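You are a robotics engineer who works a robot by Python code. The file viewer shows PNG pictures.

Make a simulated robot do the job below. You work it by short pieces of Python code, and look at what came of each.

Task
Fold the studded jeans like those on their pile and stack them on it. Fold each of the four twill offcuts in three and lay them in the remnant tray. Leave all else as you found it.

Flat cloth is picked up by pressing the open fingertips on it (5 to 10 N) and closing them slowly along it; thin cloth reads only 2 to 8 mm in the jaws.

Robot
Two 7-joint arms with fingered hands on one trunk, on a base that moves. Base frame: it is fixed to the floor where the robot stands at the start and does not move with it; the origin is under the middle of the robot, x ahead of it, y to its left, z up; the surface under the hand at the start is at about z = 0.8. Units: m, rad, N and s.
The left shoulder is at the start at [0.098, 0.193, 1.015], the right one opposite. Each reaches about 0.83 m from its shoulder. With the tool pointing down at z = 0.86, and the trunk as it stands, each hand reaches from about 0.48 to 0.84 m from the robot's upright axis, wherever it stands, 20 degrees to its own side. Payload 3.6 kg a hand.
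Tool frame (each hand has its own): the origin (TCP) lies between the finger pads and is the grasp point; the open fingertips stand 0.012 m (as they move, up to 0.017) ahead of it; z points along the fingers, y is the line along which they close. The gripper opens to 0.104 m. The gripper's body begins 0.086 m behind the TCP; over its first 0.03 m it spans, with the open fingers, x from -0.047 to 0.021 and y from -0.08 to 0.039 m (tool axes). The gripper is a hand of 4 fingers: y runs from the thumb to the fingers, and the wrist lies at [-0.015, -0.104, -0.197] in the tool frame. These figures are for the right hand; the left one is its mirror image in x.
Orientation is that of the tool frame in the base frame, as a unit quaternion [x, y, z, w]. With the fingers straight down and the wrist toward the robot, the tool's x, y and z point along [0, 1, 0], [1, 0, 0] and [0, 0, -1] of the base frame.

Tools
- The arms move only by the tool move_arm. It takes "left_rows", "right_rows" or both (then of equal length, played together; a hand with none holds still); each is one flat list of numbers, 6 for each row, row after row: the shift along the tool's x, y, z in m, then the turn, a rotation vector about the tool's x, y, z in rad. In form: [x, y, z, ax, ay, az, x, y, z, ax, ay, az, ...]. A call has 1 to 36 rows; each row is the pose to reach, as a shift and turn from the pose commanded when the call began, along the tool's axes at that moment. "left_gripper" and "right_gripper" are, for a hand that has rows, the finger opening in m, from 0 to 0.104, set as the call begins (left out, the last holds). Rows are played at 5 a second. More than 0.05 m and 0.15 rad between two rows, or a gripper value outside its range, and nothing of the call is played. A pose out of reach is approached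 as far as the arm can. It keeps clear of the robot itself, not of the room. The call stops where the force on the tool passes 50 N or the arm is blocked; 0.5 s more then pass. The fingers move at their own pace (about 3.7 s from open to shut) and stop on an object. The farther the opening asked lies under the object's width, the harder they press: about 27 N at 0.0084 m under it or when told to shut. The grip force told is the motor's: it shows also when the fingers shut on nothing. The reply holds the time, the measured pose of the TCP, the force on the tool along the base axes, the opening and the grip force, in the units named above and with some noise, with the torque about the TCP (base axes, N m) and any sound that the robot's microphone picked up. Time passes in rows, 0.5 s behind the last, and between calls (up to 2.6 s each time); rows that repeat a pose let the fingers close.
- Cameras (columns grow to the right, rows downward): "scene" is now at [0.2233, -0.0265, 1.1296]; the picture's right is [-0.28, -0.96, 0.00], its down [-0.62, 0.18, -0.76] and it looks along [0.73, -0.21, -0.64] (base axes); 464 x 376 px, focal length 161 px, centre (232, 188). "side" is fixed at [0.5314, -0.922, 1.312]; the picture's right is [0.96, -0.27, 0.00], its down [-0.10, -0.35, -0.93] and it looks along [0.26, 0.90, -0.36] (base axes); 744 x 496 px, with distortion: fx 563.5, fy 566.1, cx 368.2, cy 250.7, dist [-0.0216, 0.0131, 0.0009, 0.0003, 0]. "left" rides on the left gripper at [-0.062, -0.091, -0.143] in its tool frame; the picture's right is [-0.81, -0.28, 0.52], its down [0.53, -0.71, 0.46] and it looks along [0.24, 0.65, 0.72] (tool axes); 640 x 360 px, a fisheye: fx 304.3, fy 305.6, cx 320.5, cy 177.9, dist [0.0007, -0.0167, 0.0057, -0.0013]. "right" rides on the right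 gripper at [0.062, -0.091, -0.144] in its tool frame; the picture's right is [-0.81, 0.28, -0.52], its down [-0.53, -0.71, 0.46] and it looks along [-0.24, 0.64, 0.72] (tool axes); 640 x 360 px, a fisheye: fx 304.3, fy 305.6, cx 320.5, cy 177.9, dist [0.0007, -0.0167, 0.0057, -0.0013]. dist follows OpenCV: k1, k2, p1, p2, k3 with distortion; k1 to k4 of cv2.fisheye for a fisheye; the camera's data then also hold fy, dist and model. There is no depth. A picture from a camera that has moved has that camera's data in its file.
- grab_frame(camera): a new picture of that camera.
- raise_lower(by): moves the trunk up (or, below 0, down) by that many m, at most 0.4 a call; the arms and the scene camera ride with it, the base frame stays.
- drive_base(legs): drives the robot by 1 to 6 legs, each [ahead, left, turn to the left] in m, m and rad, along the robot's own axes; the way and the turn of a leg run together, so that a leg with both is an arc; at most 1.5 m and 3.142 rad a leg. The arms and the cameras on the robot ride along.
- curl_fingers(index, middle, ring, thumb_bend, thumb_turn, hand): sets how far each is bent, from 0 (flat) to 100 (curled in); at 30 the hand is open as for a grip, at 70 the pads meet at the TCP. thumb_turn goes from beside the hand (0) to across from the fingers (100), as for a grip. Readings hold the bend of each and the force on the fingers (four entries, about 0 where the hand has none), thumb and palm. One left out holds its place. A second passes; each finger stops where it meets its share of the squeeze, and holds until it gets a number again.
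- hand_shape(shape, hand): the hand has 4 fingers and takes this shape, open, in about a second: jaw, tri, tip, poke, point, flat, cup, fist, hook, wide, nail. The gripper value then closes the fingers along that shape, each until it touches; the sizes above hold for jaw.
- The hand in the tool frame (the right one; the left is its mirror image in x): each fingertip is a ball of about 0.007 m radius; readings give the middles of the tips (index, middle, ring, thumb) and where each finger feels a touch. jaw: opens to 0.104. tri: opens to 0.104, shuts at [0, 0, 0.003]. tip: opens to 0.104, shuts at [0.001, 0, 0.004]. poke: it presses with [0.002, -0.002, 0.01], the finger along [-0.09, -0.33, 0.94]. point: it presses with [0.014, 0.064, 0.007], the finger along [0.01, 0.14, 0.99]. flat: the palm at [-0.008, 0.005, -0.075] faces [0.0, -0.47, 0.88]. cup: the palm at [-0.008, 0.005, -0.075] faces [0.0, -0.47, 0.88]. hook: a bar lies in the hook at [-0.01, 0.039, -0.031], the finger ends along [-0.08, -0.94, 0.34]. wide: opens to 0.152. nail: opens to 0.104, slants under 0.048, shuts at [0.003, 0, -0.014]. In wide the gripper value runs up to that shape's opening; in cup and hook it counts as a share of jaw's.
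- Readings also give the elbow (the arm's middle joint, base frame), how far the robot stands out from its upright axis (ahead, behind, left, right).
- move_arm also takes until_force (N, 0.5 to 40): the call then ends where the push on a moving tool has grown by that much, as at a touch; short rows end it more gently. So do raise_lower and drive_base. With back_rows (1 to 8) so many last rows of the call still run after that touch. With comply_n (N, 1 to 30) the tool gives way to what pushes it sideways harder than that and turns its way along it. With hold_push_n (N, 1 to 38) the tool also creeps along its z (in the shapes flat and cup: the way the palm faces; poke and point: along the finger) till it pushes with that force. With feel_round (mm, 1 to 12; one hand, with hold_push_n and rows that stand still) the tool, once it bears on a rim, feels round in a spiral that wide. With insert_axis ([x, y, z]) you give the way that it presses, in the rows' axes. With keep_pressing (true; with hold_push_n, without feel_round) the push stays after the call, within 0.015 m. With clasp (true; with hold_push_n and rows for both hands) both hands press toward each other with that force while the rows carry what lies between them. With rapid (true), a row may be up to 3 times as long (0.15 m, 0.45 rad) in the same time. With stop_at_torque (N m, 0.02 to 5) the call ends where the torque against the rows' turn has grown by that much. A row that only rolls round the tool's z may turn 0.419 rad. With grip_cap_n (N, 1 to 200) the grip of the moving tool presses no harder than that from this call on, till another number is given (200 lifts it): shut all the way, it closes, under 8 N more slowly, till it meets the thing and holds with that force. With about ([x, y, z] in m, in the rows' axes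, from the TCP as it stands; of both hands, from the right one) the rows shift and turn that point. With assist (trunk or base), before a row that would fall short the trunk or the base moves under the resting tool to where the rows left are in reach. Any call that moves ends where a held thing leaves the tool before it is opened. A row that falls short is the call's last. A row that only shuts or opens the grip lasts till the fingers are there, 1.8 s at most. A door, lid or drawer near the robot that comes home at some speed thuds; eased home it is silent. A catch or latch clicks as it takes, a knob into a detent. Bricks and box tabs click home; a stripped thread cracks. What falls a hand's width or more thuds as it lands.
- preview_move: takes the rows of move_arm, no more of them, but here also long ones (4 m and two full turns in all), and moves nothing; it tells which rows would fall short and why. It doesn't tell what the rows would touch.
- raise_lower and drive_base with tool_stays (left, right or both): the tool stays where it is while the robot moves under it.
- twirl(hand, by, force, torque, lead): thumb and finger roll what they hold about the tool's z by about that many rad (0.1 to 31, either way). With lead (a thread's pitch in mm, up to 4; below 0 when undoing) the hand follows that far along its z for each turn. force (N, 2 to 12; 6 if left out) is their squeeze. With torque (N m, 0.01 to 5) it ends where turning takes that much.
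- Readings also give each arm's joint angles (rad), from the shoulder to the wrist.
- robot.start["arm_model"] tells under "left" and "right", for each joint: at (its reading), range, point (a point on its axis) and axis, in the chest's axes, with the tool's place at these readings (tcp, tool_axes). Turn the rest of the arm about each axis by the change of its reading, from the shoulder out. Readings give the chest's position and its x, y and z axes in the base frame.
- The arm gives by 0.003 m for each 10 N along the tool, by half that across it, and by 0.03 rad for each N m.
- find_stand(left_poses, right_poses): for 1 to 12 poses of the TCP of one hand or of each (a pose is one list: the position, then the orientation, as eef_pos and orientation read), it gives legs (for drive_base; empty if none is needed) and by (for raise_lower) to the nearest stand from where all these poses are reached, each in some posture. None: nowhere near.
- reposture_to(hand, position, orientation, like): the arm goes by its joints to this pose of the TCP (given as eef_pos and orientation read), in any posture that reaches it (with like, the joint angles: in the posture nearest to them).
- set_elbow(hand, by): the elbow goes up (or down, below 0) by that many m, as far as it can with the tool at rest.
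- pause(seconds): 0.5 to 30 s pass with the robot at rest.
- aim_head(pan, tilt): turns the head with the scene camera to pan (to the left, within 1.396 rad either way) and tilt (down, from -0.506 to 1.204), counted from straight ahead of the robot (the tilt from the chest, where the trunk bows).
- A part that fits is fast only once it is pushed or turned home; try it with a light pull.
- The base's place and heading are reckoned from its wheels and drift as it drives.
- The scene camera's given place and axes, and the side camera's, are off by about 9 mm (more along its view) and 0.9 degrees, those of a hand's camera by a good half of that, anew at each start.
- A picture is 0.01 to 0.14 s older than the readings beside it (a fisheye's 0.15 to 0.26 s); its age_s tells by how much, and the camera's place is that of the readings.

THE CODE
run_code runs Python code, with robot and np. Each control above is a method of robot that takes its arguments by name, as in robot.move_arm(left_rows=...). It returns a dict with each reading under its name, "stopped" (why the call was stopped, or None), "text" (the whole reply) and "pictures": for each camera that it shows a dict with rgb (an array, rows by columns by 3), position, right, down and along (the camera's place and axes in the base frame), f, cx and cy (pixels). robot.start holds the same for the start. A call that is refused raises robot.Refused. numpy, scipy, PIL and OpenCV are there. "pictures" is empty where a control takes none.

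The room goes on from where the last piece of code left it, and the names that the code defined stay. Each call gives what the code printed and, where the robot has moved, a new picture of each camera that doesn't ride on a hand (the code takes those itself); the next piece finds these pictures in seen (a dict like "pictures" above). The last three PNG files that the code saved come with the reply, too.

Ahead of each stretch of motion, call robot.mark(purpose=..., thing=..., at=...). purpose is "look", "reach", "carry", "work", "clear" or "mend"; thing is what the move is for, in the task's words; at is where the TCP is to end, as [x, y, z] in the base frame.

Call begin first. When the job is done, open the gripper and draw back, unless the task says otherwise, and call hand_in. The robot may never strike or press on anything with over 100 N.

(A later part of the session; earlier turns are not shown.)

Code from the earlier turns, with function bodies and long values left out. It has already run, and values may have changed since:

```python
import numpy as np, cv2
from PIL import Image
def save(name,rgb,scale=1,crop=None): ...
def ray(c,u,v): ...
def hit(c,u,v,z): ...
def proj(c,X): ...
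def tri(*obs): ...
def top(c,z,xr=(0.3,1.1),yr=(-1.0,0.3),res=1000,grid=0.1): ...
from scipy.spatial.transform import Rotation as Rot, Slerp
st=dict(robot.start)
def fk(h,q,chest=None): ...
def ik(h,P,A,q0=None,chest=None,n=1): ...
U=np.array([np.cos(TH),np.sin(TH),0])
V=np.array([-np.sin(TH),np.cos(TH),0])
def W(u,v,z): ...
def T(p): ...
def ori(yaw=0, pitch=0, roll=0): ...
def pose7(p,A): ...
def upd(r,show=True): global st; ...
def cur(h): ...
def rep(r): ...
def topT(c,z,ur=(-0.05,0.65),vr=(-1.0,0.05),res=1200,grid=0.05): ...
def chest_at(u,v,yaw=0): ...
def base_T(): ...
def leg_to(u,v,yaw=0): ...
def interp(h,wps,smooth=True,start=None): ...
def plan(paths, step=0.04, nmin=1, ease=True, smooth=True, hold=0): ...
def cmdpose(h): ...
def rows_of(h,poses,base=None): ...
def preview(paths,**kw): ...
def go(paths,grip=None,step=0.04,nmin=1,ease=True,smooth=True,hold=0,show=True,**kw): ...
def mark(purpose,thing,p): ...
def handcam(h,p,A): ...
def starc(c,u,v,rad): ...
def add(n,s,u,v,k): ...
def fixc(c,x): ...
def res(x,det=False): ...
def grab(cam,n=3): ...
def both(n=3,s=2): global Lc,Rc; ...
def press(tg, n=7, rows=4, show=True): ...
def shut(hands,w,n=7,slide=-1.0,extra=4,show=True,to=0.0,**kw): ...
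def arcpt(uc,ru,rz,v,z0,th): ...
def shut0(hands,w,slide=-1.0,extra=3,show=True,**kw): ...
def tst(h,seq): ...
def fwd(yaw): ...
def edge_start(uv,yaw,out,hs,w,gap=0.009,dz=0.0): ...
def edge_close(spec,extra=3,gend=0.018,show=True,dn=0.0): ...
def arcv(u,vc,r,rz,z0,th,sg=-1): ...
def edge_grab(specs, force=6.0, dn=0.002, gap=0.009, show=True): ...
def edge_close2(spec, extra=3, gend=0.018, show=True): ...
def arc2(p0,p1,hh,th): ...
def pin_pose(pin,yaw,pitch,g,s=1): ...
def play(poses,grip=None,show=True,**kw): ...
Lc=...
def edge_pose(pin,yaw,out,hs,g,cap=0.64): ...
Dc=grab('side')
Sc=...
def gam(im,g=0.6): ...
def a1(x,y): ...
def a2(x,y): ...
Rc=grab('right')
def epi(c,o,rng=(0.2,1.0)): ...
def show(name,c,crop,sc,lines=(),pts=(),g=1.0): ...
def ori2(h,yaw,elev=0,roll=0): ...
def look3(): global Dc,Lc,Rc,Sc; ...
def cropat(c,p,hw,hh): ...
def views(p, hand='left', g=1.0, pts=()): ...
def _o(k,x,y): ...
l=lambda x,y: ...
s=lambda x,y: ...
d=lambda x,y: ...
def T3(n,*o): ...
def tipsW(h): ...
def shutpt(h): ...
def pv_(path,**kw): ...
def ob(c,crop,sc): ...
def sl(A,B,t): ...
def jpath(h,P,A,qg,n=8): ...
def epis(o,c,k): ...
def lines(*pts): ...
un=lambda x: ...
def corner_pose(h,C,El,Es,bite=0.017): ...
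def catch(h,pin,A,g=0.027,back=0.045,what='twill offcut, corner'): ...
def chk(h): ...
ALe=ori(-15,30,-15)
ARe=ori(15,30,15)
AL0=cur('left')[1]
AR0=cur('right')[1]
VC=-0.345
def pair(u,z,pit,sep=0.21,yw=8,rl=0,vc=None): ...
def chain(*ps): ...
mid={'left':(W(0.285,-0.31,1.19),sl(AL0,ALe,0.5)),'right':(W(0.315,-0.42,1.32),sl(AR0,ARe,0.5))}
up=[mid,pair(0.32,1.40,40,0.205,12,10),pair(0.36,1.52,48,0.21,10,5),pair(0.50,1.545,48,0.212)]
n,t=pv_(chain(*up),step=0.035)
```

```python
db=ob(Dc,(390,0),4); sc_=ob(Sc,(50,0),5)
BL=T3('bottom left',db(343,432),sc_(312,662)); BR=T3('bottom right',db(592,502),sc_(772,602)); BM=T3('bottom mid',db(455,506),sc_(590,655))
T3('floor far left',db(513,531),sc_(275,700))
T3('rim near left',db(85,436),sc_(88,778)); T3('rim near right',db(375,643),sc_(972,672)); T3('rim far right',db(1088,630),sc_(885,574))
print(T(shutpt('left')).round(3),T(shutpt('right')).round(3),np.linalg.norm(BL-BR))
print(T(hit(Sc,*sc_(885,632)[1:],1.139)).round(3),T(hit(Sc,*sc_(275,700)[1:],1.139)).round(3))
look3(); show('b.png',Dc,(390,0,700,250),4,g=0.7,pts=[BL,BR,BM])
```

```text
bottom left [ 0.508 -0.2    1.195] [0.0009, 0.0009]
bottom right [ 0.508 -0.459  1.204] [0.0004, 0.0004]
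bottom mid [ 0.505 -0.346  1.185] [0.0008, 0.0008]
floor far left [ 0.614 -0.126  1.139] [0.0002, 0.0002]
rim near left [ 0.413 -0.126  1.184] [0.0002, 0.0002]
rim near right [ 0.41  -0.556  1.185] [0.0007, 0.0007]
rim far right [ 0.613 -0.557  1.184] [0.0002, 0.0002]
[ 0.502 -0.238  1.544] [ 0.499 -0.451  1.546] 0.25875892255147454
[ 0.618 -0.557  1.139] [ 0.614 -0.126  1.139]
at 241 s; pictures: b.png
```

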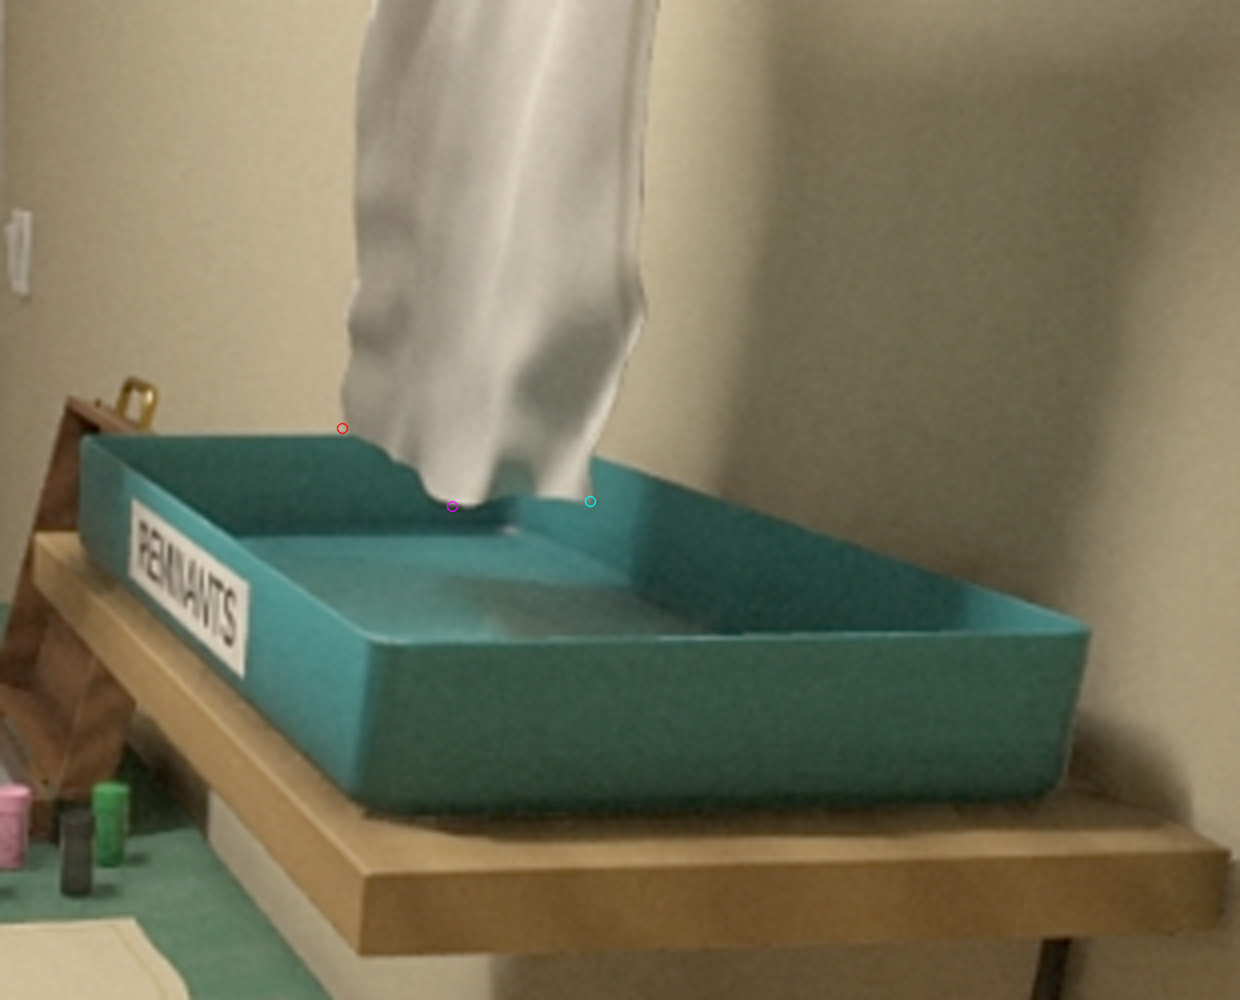

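```python
import time
def strip(way,L=0.37,Lg=0.022,mu=0.4,mus=0.7,bite=0.018,N=38,spd=0.12,wall=0.612,floor=1.139,snap=None,th=0.004):
    ds=L/(N-1); g=9.81; B=Lg**3*g; m=ds
    ks=m*(2*np.pi*130)**2; kc=m*(2*np.pi*50)**2; dt=8e-4
    way=np.array(way,float); sw=np.r_[0,np.cumsum(np.linalg.norm(np.diff(way[:,:2],axis=0),axis=1))]
    def hand(t):
        s=min(max(t-0.4,0)*spd,sw[-1]); return [np.interp(s,sw,way[:,k]) for k in range(3)]
    nb=int(round(bite/ds)); u,z,p=hand(0)
    x=np.stack([np.full(N,u),z+nb*ds-np.arange(N)*ds],1); v=np.zeros((N,2))
    I,J=np.meshgrid(np.arange(N),np.arange(N-1),indexing='ij'); far=(np.abs(I-J-0.5)>2)
    Tt=0.4+sw[-1]/spd+0.4; out=[]; k=1
    for it in range(int(Tt/dt)):
        t=it*dt; u,z,p=hand(t); dr=np.array([np.sin(np.radians(p)),-np.cos(np.radians(p))])
        x[:nb+1]=np.array([u,z])+dr*(np.arange(nb+1)-nb)[:,None]*ds; v[:nb+1]=0
        e=np.diff(x,axis=0); ln=np.hypot(e[:,0],e[:,1]); tt=e/ln[:,None]; nn=np.stack([-tt[:,1],tt[:,0]],1)
        F=np.zeros((N,2)); F[:,1]-=m*g; F-=m*4.0*v
        dv=np.diff(v,axis=0); f=(ks*(ln-ds)+m*150*(dv*tt).sum(1))[:,None]*tt; F[:-1]+=f; F[1:]-=f
        an=np.arctan2(tt[:-1,0]*tt[1:,1]-tt[:-1,1]*tt[1:,0],(tt[:-1]*tt[1:]).sum(1)); om=(dv*nn).sum(1)/ln
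        M=B/ds*(an+0.01*np.diff(om)); Q=np.zeros(N-1); Q[:-1]+=M; Q[1:]-=M; f=(Q/ln)[:,None]*nn; F[1:]+=f; F[:-1]-=f
        pen=np.maximum(0,floor+th/2-x[:,1]); fn=np.maximum(0,kc*pen-m*200*v[:,1]*(pen>0)); F[:,1]+=fn; F[:,0]-=np.clip(m*v[:,0]/dt*0.5,-mu*fn,mu*fn)
        F[:,0]-=kc*np.maximum(0,x[:,0]-wall+th/2)
        if it%10==0:
            dd=np.linalg.norm(x[:,None]-0.5*(x[1:]+x[:-1])[None],axis=2); ii,jj=np.nonzero(far&(dd<ds*0.6+th*1.5))
        if len(ii):
            a=((x[ii]-x[jj])*tt[jj]).sum(1)/ln[jj]; ok=(a>=0)&(a<1); i,j,a=ii[ok],jj[ok],a[ok]
            dn=((x[i]-x[j])*nn[j]).sum(1); n2=nn[j]*np.sign(dn)[:,None]; pen=np.maximum(0,th-np.abs(dn)); vr=v[i]-(1-a)[:,None]*v[j]-a[:,None]*v[j+1]
            fn=np.maximum(0,kc*pen-m*60*(vr*n2).sum(1)*(pen>0)); ft=np.clip(m*(vr*tt[j]).sum(1)/dt*0.12,-mus*fn,mus*fn)
            f=fn[:,None]*n2-ft[:,None]*tt[j]; np.add.at(F,i,f); np.add.at(F,j,-(1-a)[:,None]*f); np.add.at(F,j+1,-a[:,None]*f)
        v+=F/m*dt; x=x+v*dt
        if k<len(sw) and (t-0.4)*spd>=sw[k]: out.append(x.copy()); k+=1
    out.append(x.copy()); return out
def draw(res,name):
    H=330; im=np.full((H*((len(res)+2)//3),1200,3),255,np.uint8)
    for i,(lab,o) in enumerate(res):
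        ox,oy=(i%3)*400,(i//3)*H
        f=lambda x:np.stack([ox+(x[:,0]-0.41)*1800,oy+H-15-(x[:,1]-1.139)*1800],1).astype(np.int32)
        sub=np.full((H,400,3),255,np.uint8); ox=oy=0
        for k,x in enumerate(o): cv2.polylines(sub,[f(x)],False,(255,0,0) if k==len(o)-1 else (150,150,150),2 if k==len(o)-1 else 1,cv2.LINE_AA)
        x=o[-1]; d_=np.diff(x[:,0]); tp=[i_+1 for i_ in range(len(d_)-1) if d_[i_]*d_[i_+1]<0]
        cv2.putText(sub,lab,(5,15),0,0.5,(0,0,0)); cv2.putText(sub,str([round(float(x[i_,0]),3) for i_ in [0]+tp+[len(x)-1]]),(5,35),0,0.5,(0,0,0))
        im[(i//3)*H:(i//3+1)*H,(i%3)*400:(i%3+1)*400]=sub
    Image.fromarray(im).save(name)
way=[(0.59,1.51,45),(0.59,1.491,45),(0.473,1.374,38),(0.59,1.255,30),(0.501,1.160,20)]
t0=time.time(); res=[]
for Lg in (0.012,0.02,0.03):
    for mu in (0.25,0.6): res.append((f'Lg{Lg} mu{mu}',strip(way,Lg=Lg,mu=mu)))
print(time.time()-t0); draw(res,'a.png')
```

```text
3.2012763023376465
at 241 s; pictures: a.png
```

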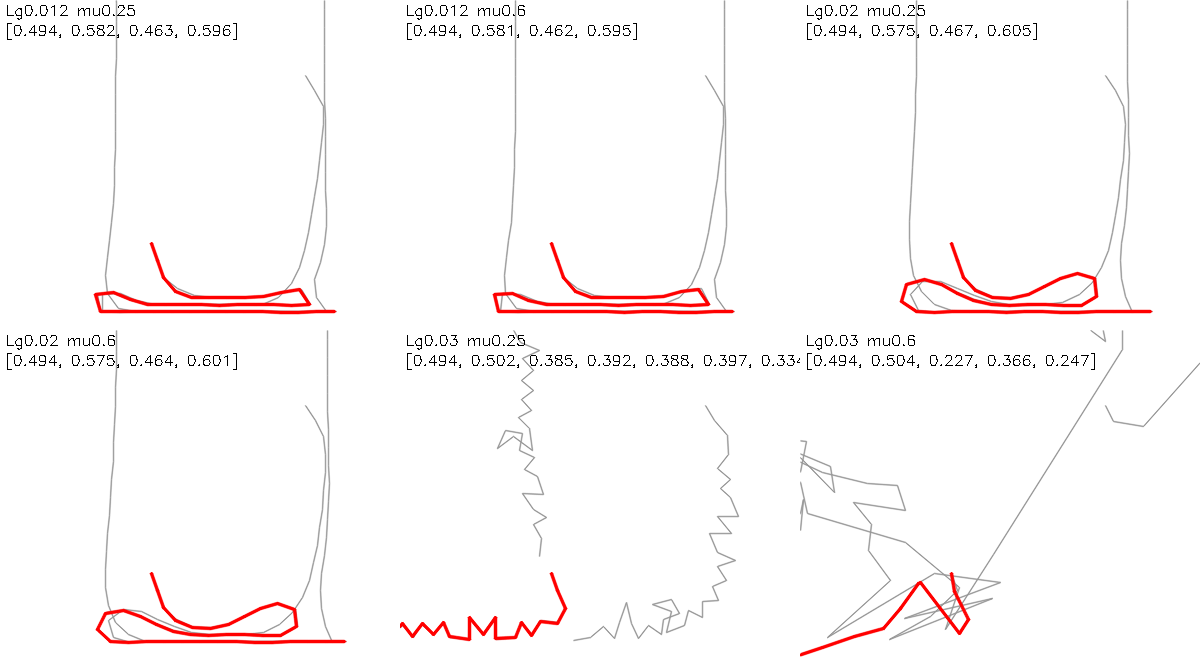

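```python
res=[]
for nm,way in [('A',[(0.585,1.51,45),(0.585,1.491,45),(0.490,1.39,38),(0.597,1.262,30),(0.502,1.158,25)]),
               ('B',[(0.585,1.51,45),(0.585,1.491,45),(0.490,1.385,38),(0.60,1.25,30),(0.502,1.158,25)]),
               ('C',[(0.582,1.51,45),(0.582,1.491,45),(0.485,1.395,38),(0.602,1.262,30),(0.502,1.158,25)])]:
    for Lg in (0.012,0.018,0.022): res.append((f'{nm} Lg{Lg}',strip(way,Lg=Lg,mu=0.4)))
draw(res,'a.png')
```

```text
at 241 s; pictures: a.png
```

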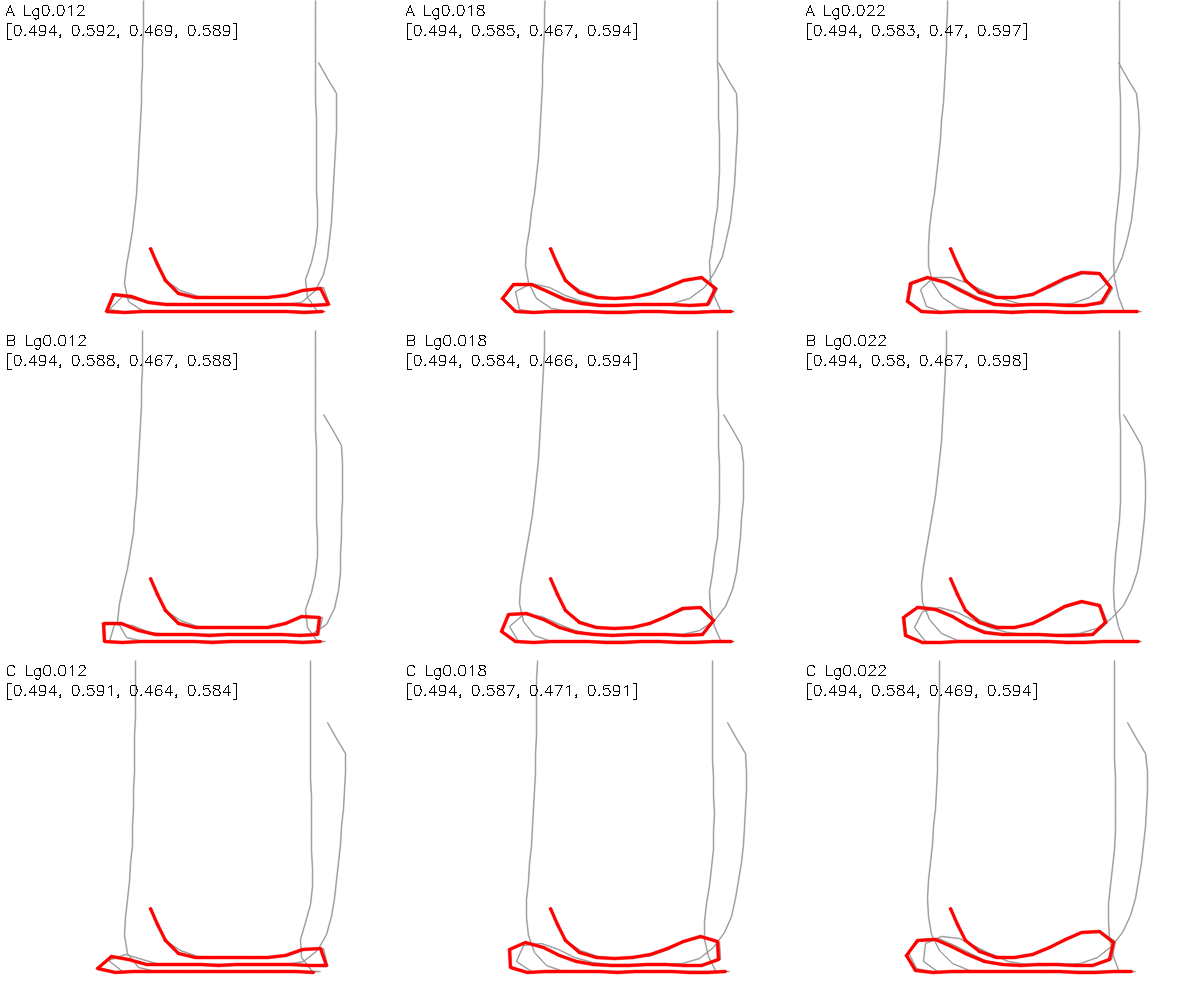

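```python
print('wall',T(hit(Dc,*db(1228,850)[1:],1.134)).round(3))
def seg_rows(ps,step=0.024):
    # straight legs between pairs, easing into each turning point
    out={'left':[],'right':[]}; prev={h:cur(h) for h in out}
    for p in ps:
        dist=max(np.linalg.norm(p[h][0]-prev[h][0]) for h in out); ang=max(Rot.from_matrix(prev[h][1].T@p[h][1]).magnitude() for h in out)
        n=int(max(np.ceil(dist/step)+1,np.ceil(ang/0.11)+1,2)); w=np.minimum(1,np.minimum(np.arange(n)+1,n-np.arange(n))/2.0); t=np.cumsum(w)/w.sum()
        for h in out: out[h]+=[(prev[h][0]+(p[h][0]-prev[h][0])*x,sl(prev[h][1],p[h][1],min(x,1))) for x in t]
        prev=p
    return out
def run(pl,grip=None,show=True,**kw):
    a={h+'_rows':rows_of(h,p) for h,p in pl.items()}
    r=robot.preview_move(**a)
    if 'every row' not in r['text']: print(r['text']); return None
    if grip: a.update({h+'_gripper':g for h,g in grip.items()})
    return upd(robot.move_arm(**a,**kw),show)
SEP=0.221; VC=-0.343
ps=[pair(0.577,1.505,45,SEP),pair(0.480,1.395,38,SEP),pair(0.597,1.262,30,SEP)]
pl=seg_rows([ps[0]],0.018); pl2=None
# a short straight drop to the floor, then the two legs
allp=seg_rows([pair(0.575,1.512,45,SEP),pair(0.575,1.488,45,SEP),ps[1],ps[2]],0.022); print(len(allp['left']))
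mark('work','white twill offcut, fold in three',ps[-1]['right'][0])
run(allp)
look3()
show('a.png',Dc,(390,0,700,250),4,g=0.7); save('b.png',gam(Lc['rgb'],0.9),2); save('c.png',gam(Rc['rgb'],0.9),2)
```

```text
wall [ 0.633 -0.603  1.134]
26
t 247.1 stopped: None
  left uvz [ 0.594 -0.233  1.266] F [-1.3, 0.5, -0.3] w 0.0 g 26.8 q [1.84, 0.34, -0.82, 1.01, 0.68, -1.01, 0.36] elb [ 0.17 -0.09  1.25]
  right uvz [ 0.596 -0.454  1.265] F [0.5, 1.4, 0.1] w 0.0 g 27.4 q [2.19, 0.35, -1.63, 0.97, 1.05, -0.75, 0.77] elb [ 0.17 -0.64  1.33]
   ["left joints allow a turn about the tool's z of: [0.698, -1.047]", "right joints allow a turn about the tool's z of: [1.047, -0.349]"]
at 247 s; pictures: scene, side, a.png, b.png, c.png
```

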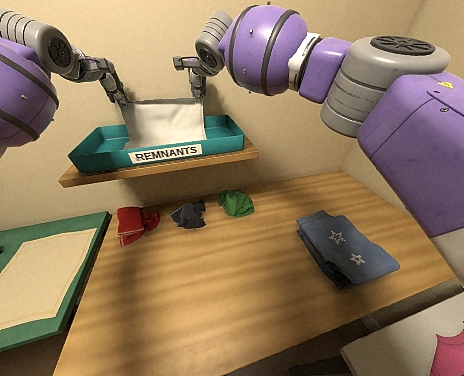

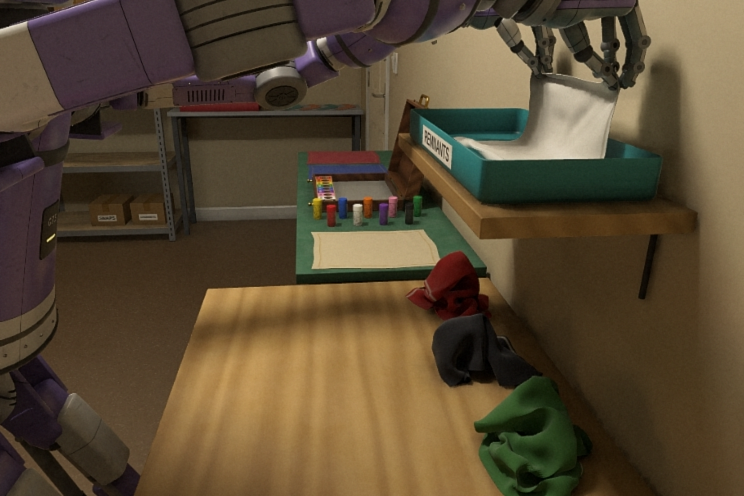

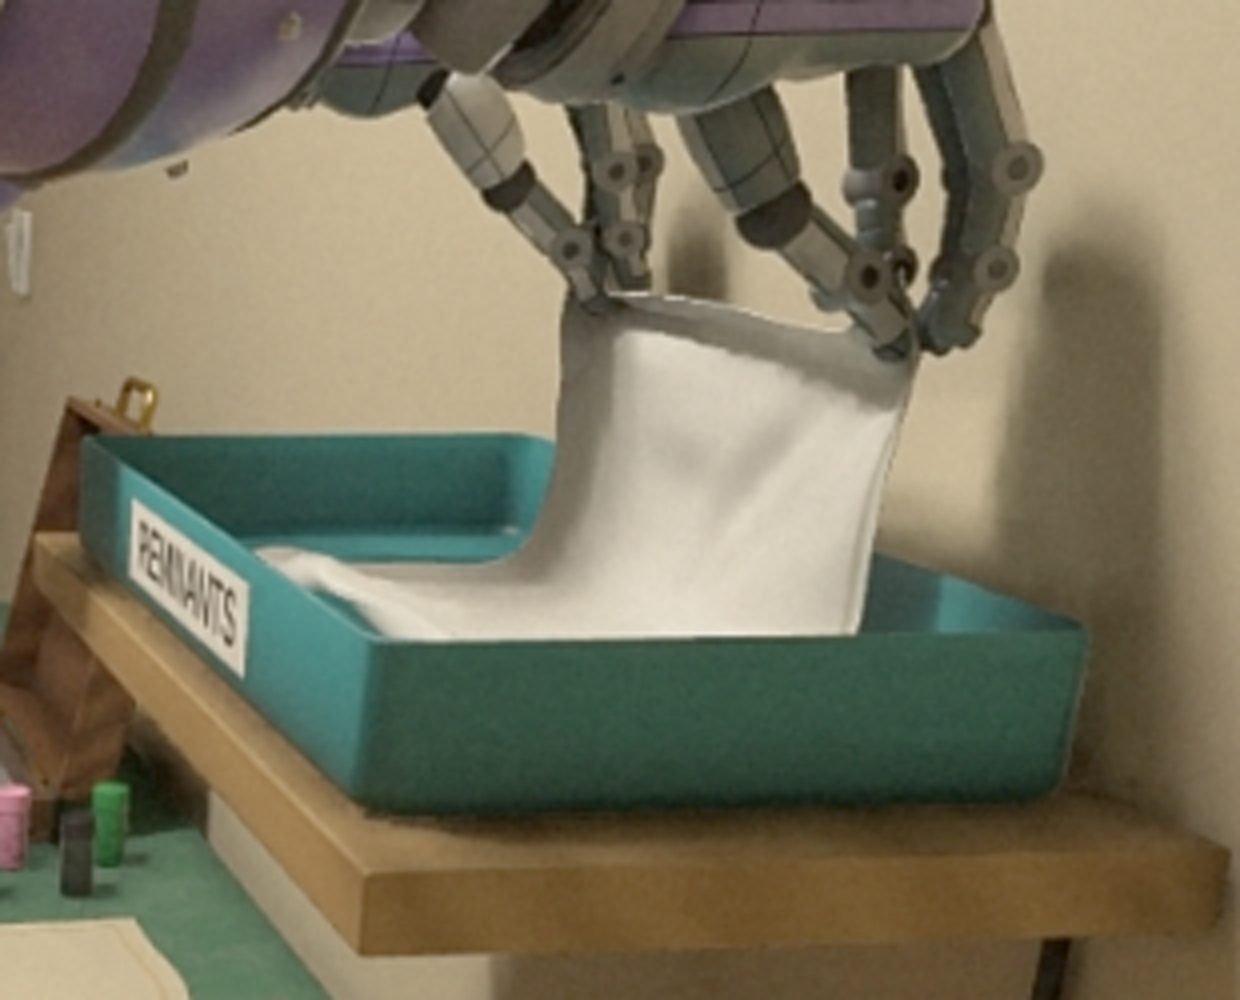

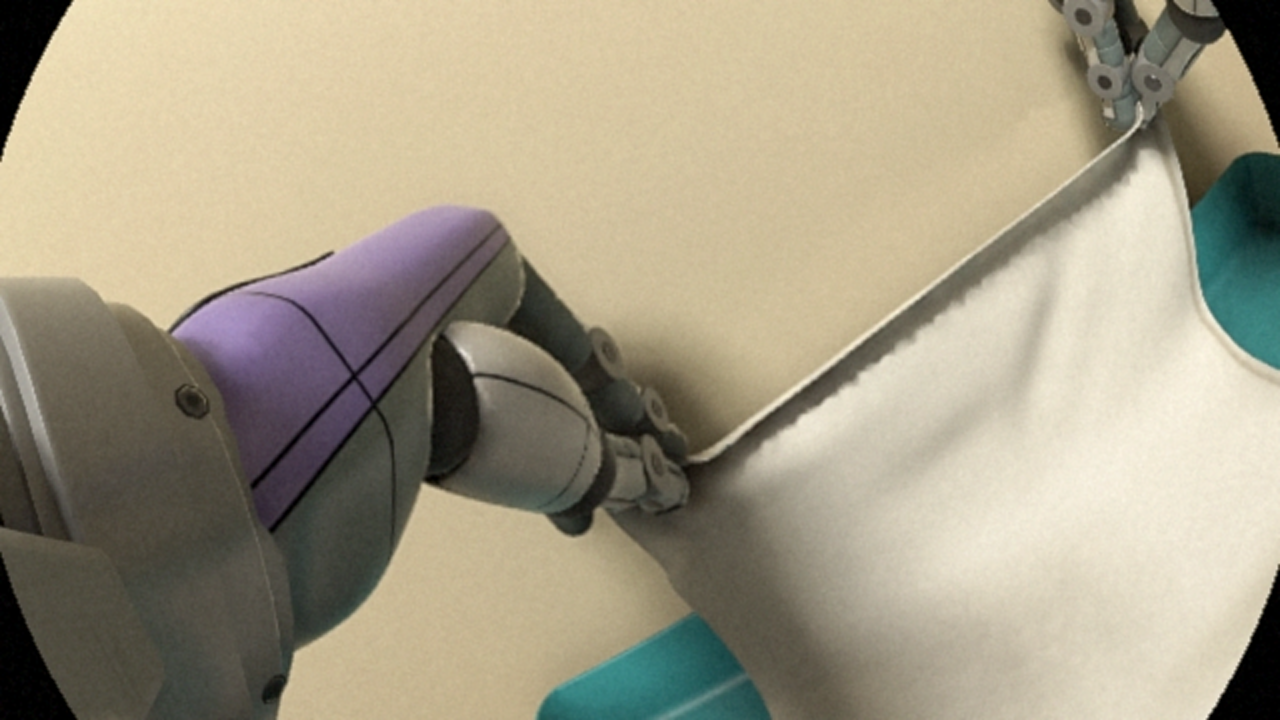

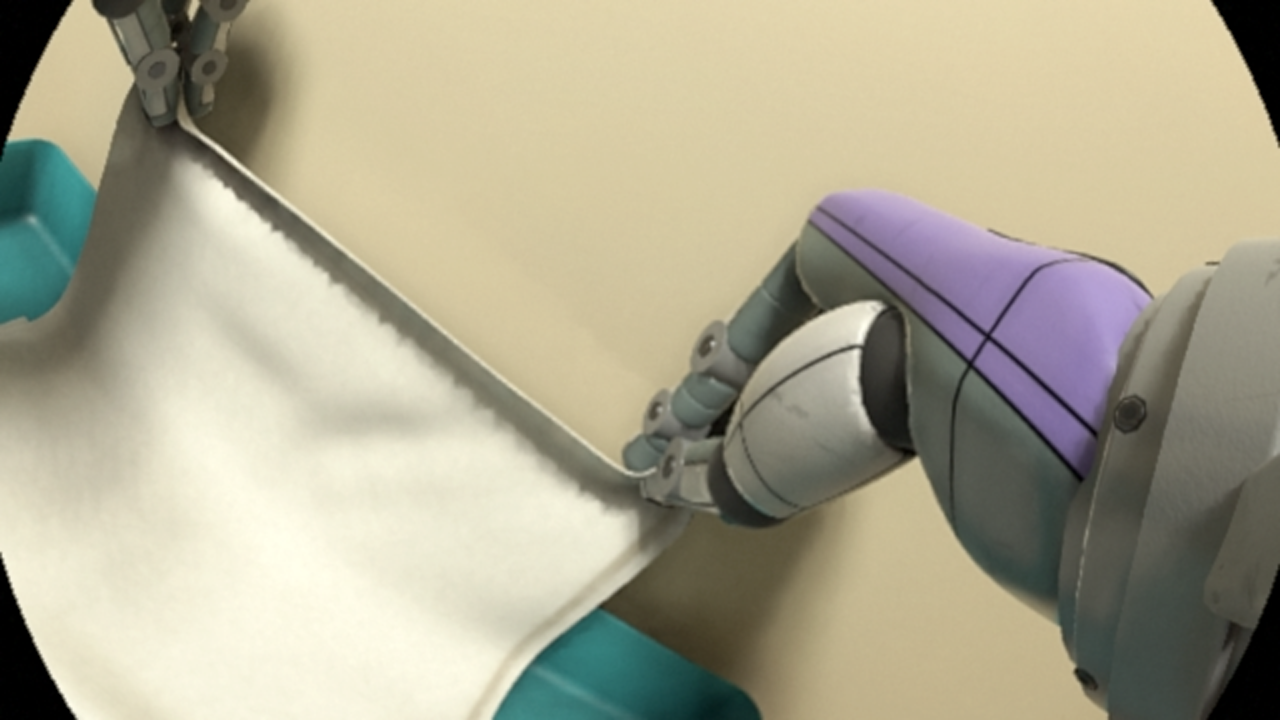

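```python
def hitv(c,x,y,v):
    o,dd=ray(c,x,y); t=(v-T(o)[1])/(dd@V); return o+t*dd
db=ob(Dc,(390,0),4); ra=ob(Rc,(0,0),2)
print('fold left',T(hitv(*db(255,553),-0.208)).round(3),'top',T(hitv(*db(290,546),-0.208)).round(3),'flat',T(hitv(*db(450,563),-0.208)).round(3),'bend',T(hitv(*db(530,545),-0.208)).round(3))
print('corner',T(hit(*ra(30,318),1.141)).round(3))
show('a.png',Rc,(0,110,110,220),8); show('b.png',Sc,(90,90,240,180),8)
```

```text
fold left [ 0.47  -0.208  1.146] top [ 0.485 -0.208  1.149] flat [ 0.555 -0.208  1.14 ] bend [ 0.59  -0.208  1.147]
corner [ 0.574 -0.199  1.141]
at 247 s; pictures: a.png, b.png
```

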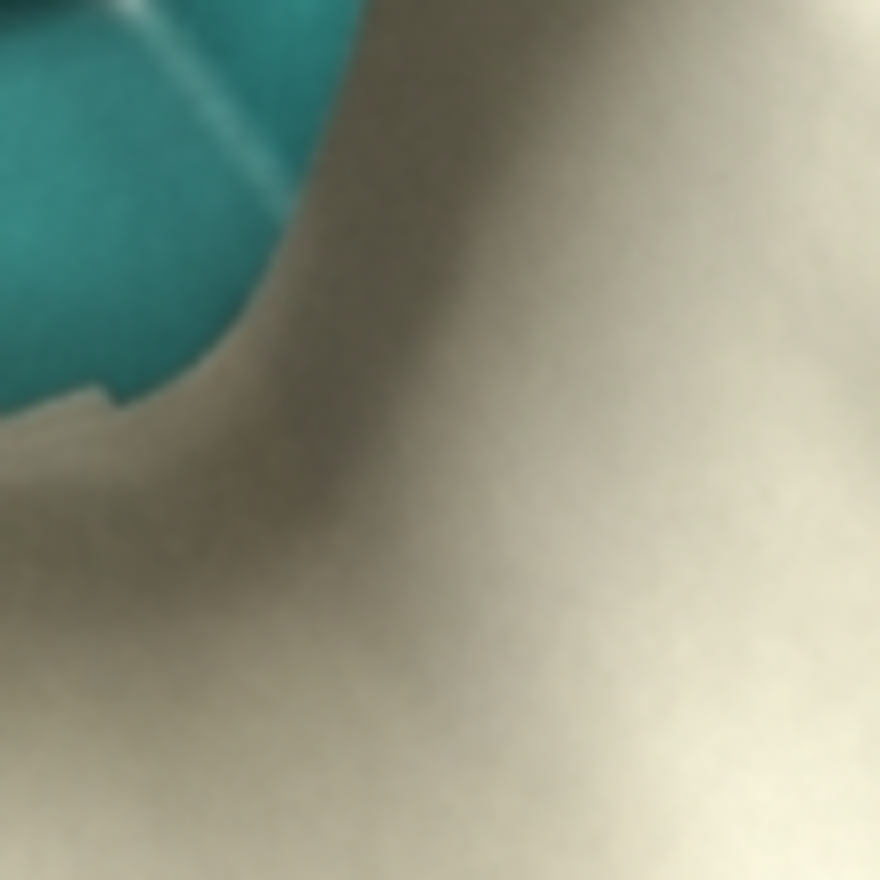

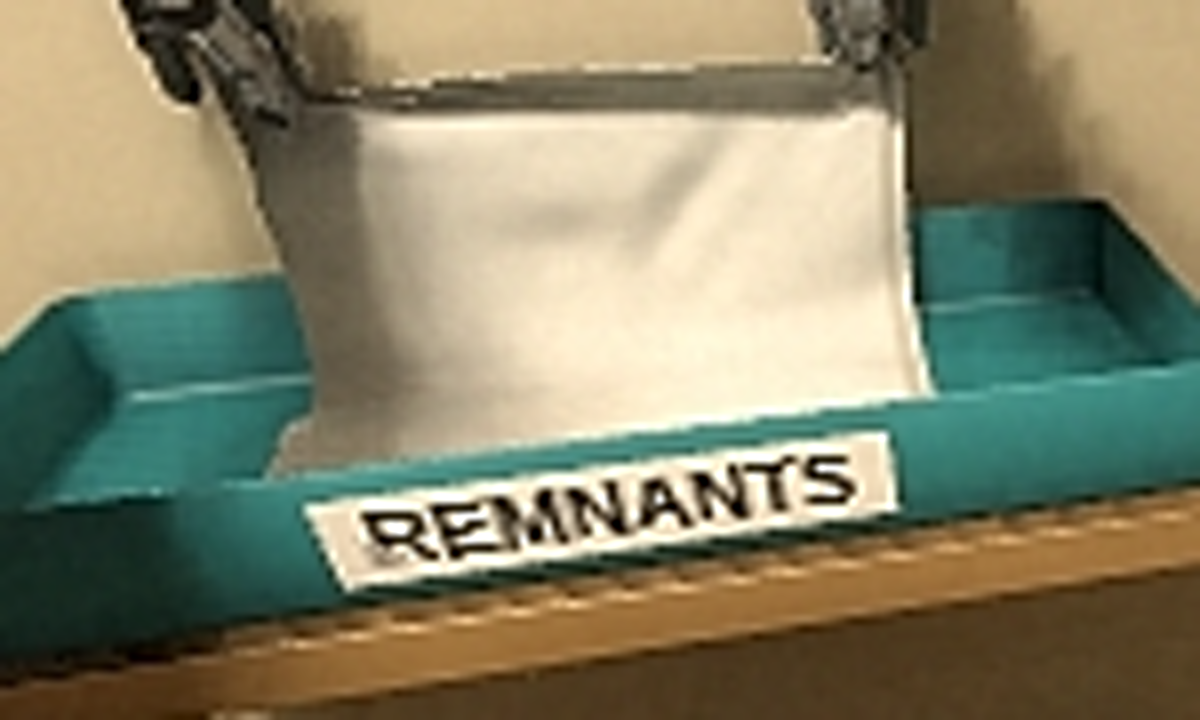

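```python
p3=pair(0.492,1.160,22,SEP-0.002)
mark('work','white twill offcut, fold in three',p3['right'][0])
run(seg_rows([p3],0.02))
def tray_views():
    look3()
    show('a.png',Dc,(390,20,700,250),4,g=0.7); save('b.png',gam(Lc['rgb'],0.9),2); save('c.png',gam(Rc['rgb'],0.9),2)
tray_views()
```

```text
t 249.4 stopped: None
  left uvz [ 0.491 -0.233  1.163] F [-0.6, 0.1, 0.6] w 0.0 g 26.6 q [1.55, 0.58, -0.84, 1.62, 0.63, -1.25, 0.63] elb [ 0.13 -0.02  1.17]
  right uvz [ 0.491 -0.453  1.164] F [0.9, 1.4, 0.9] w 0.0 g 26.7 q [2.12, 0.61, -1.68, 1.6, 0.84, -0.97, 1.15] elb [ 0.14 -0.72  1.3 ]
   ["left joints allow a turn about the tool's z of: [1.745, -2.094]", "right joints allow a turn about the tool's z of: [1.92, -1.745]"]
at 249 s; pictures: scene, side, a.png, b.png, c.png
```

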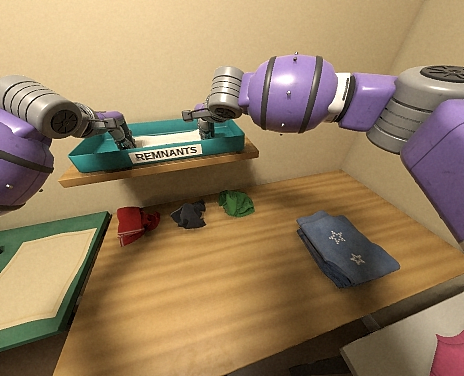

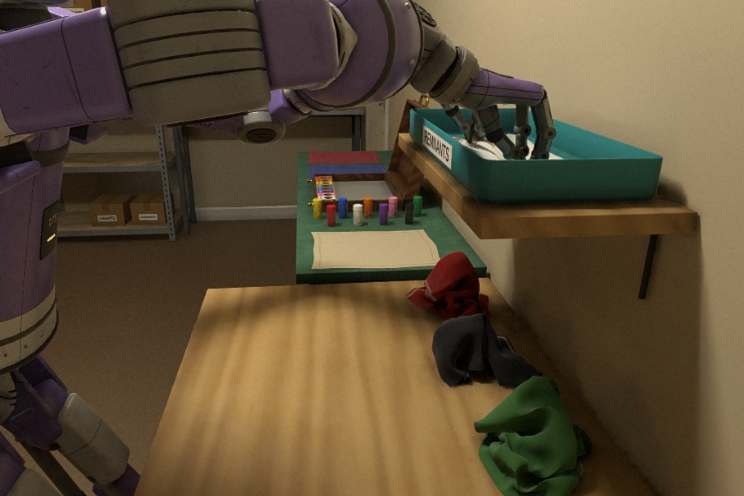

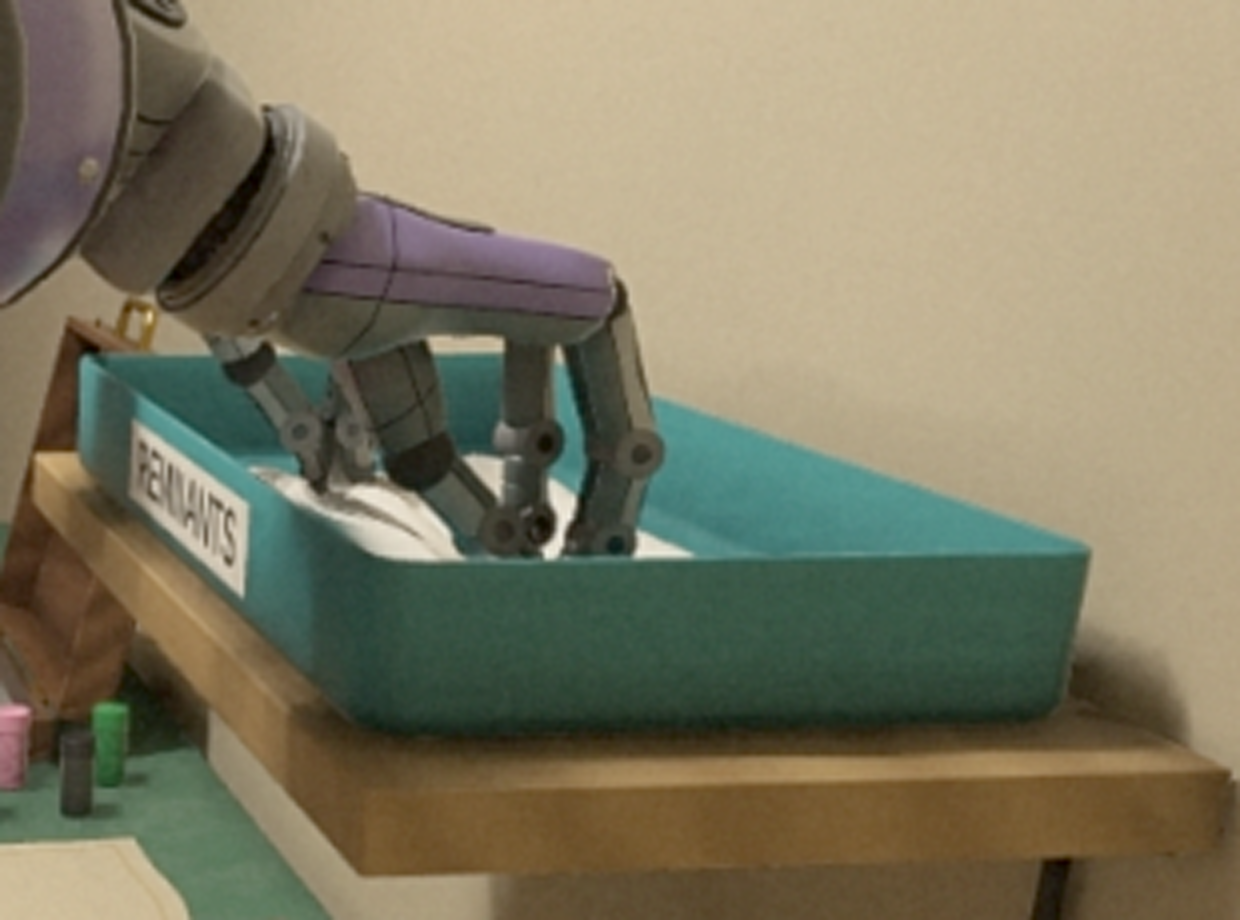

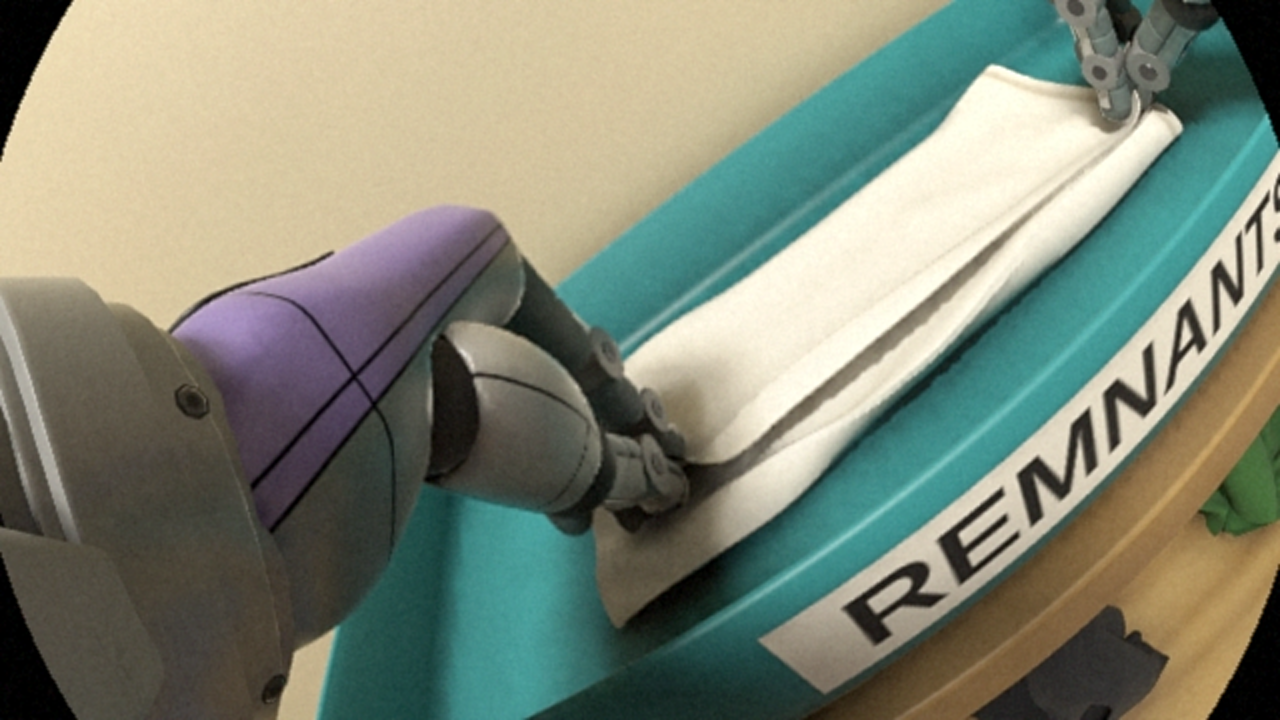

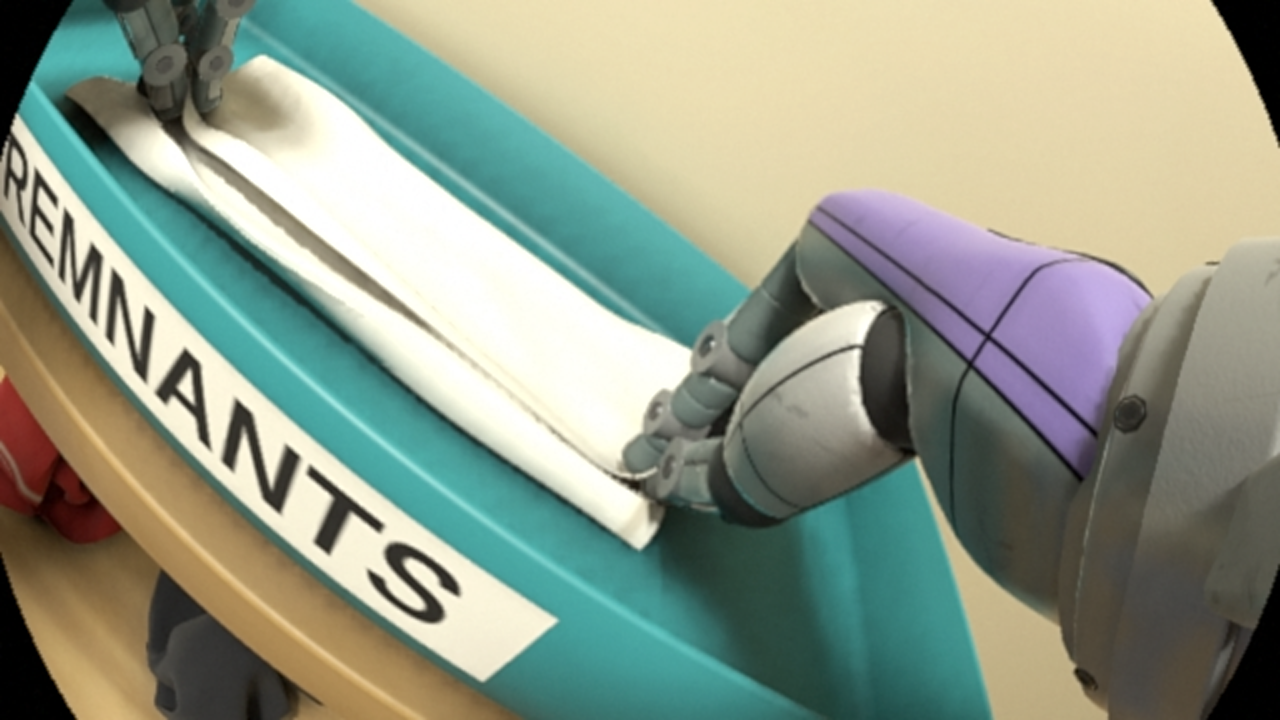

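```python
la=ob(Lc,(0,0),2); ra=ob(Rc,(0,0),2)
T3('near left',la(618,628),ra(66,96)); T3('near right',la(1182,128),ra(641,550))
for n_,o,z in[('far right',la(993,66),1.152),('far left',ra(262,56),1.152),('far mid',la(830,215),1.152),('near mid',la(900,388),1.145),('edge mid L',la(880,328),1.16),('edge mid R',ra(380,288),1.16)]:
    print(n_,T(hit(*o,z)).round(3))
```

```text
near left [ 0.456 -0.208  1.149] [0.0016, 0.0016]
near right [ 0.477 -0.461  1.143] [0.001, 0.001]
far right [ 0.597 -0.473  1.152]
far left [ 0.577 -0.198  1.152]
far mid [ 0.572 -0.343  1.152]
near mid [ 0.472 -0.308  1.145]
edge mid L [ 0.48  -0.313  1.16 ]
edge mid R [ 0.482 -0.355  1.16 ]
at 249 s; pictures: none, as the robot has not moved
```

```python
def release(u0,z0,sep,dl=0.0,dr=0.0,g=0.022):
    def pp(u,z,pit,sp):
        p=pair(u,z,pit,sp); p['left']=(p['left'][0]+U*dl,p['left'][1]); p['right']=(p['right'][0]+U*dr,p['right'][1]); return p
    ps=[pp(u0,z0,22,sep)]*3+[pp(u0-0.006,z0+0.001,21,sep+0.006),pp(u0-0.013,z0+0.003,19,sep+0.016),pp(u0-0.019,z0+0.007,17,sep+0.03),pp(u0-0.022,z0+0.016,17,sep+0.04),
        pp(u0-0.026,z0+0.034,18,sep+0.045),pp(u0-0.032,z0+0.056,20,sep+0.045),pp(u0-0.04,z0+0.075,22,sep+0.045),pp(u0-0.046,z0+0.085,23,sep+0.045)]
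    mark('clear','twill offcut',ps[-1]['right'][0])
    return run(chain(*ps),grip={'left':g,'right':g})
release(0.492,1.160,SEP-0.002,dl=-0.007,dr=0.002)
tray_views()
```

```text
t 252.1 stopped: None
  left uvz [ 0.438 -0.21   1.249] F [-0.8, 1.3, -0.4] w 0.0218 g 0.0 q [1.67, 0.67, -0.73, 1.79, 0.78, -1.46, 0.62] elb [0.13 0.   1.21]
  right uvz [ 0.446 -0.475  1.248] F [0.1, 0.2, -0.1] w 0.0221 g 0.0 q [2.29, 0.72, -1.62, 1.74, 1.02, -1.1, 1.06] elb [ 0.11 -0.75  1.34]
   ["left joints allow a turn about the tool's z of: [2.094, -2.443]", "right joints allow a turn about the tool's z of: [2.269, -1.92]"]
at 252 s; pictures: scene, side, a.png, b.png, c.png
```

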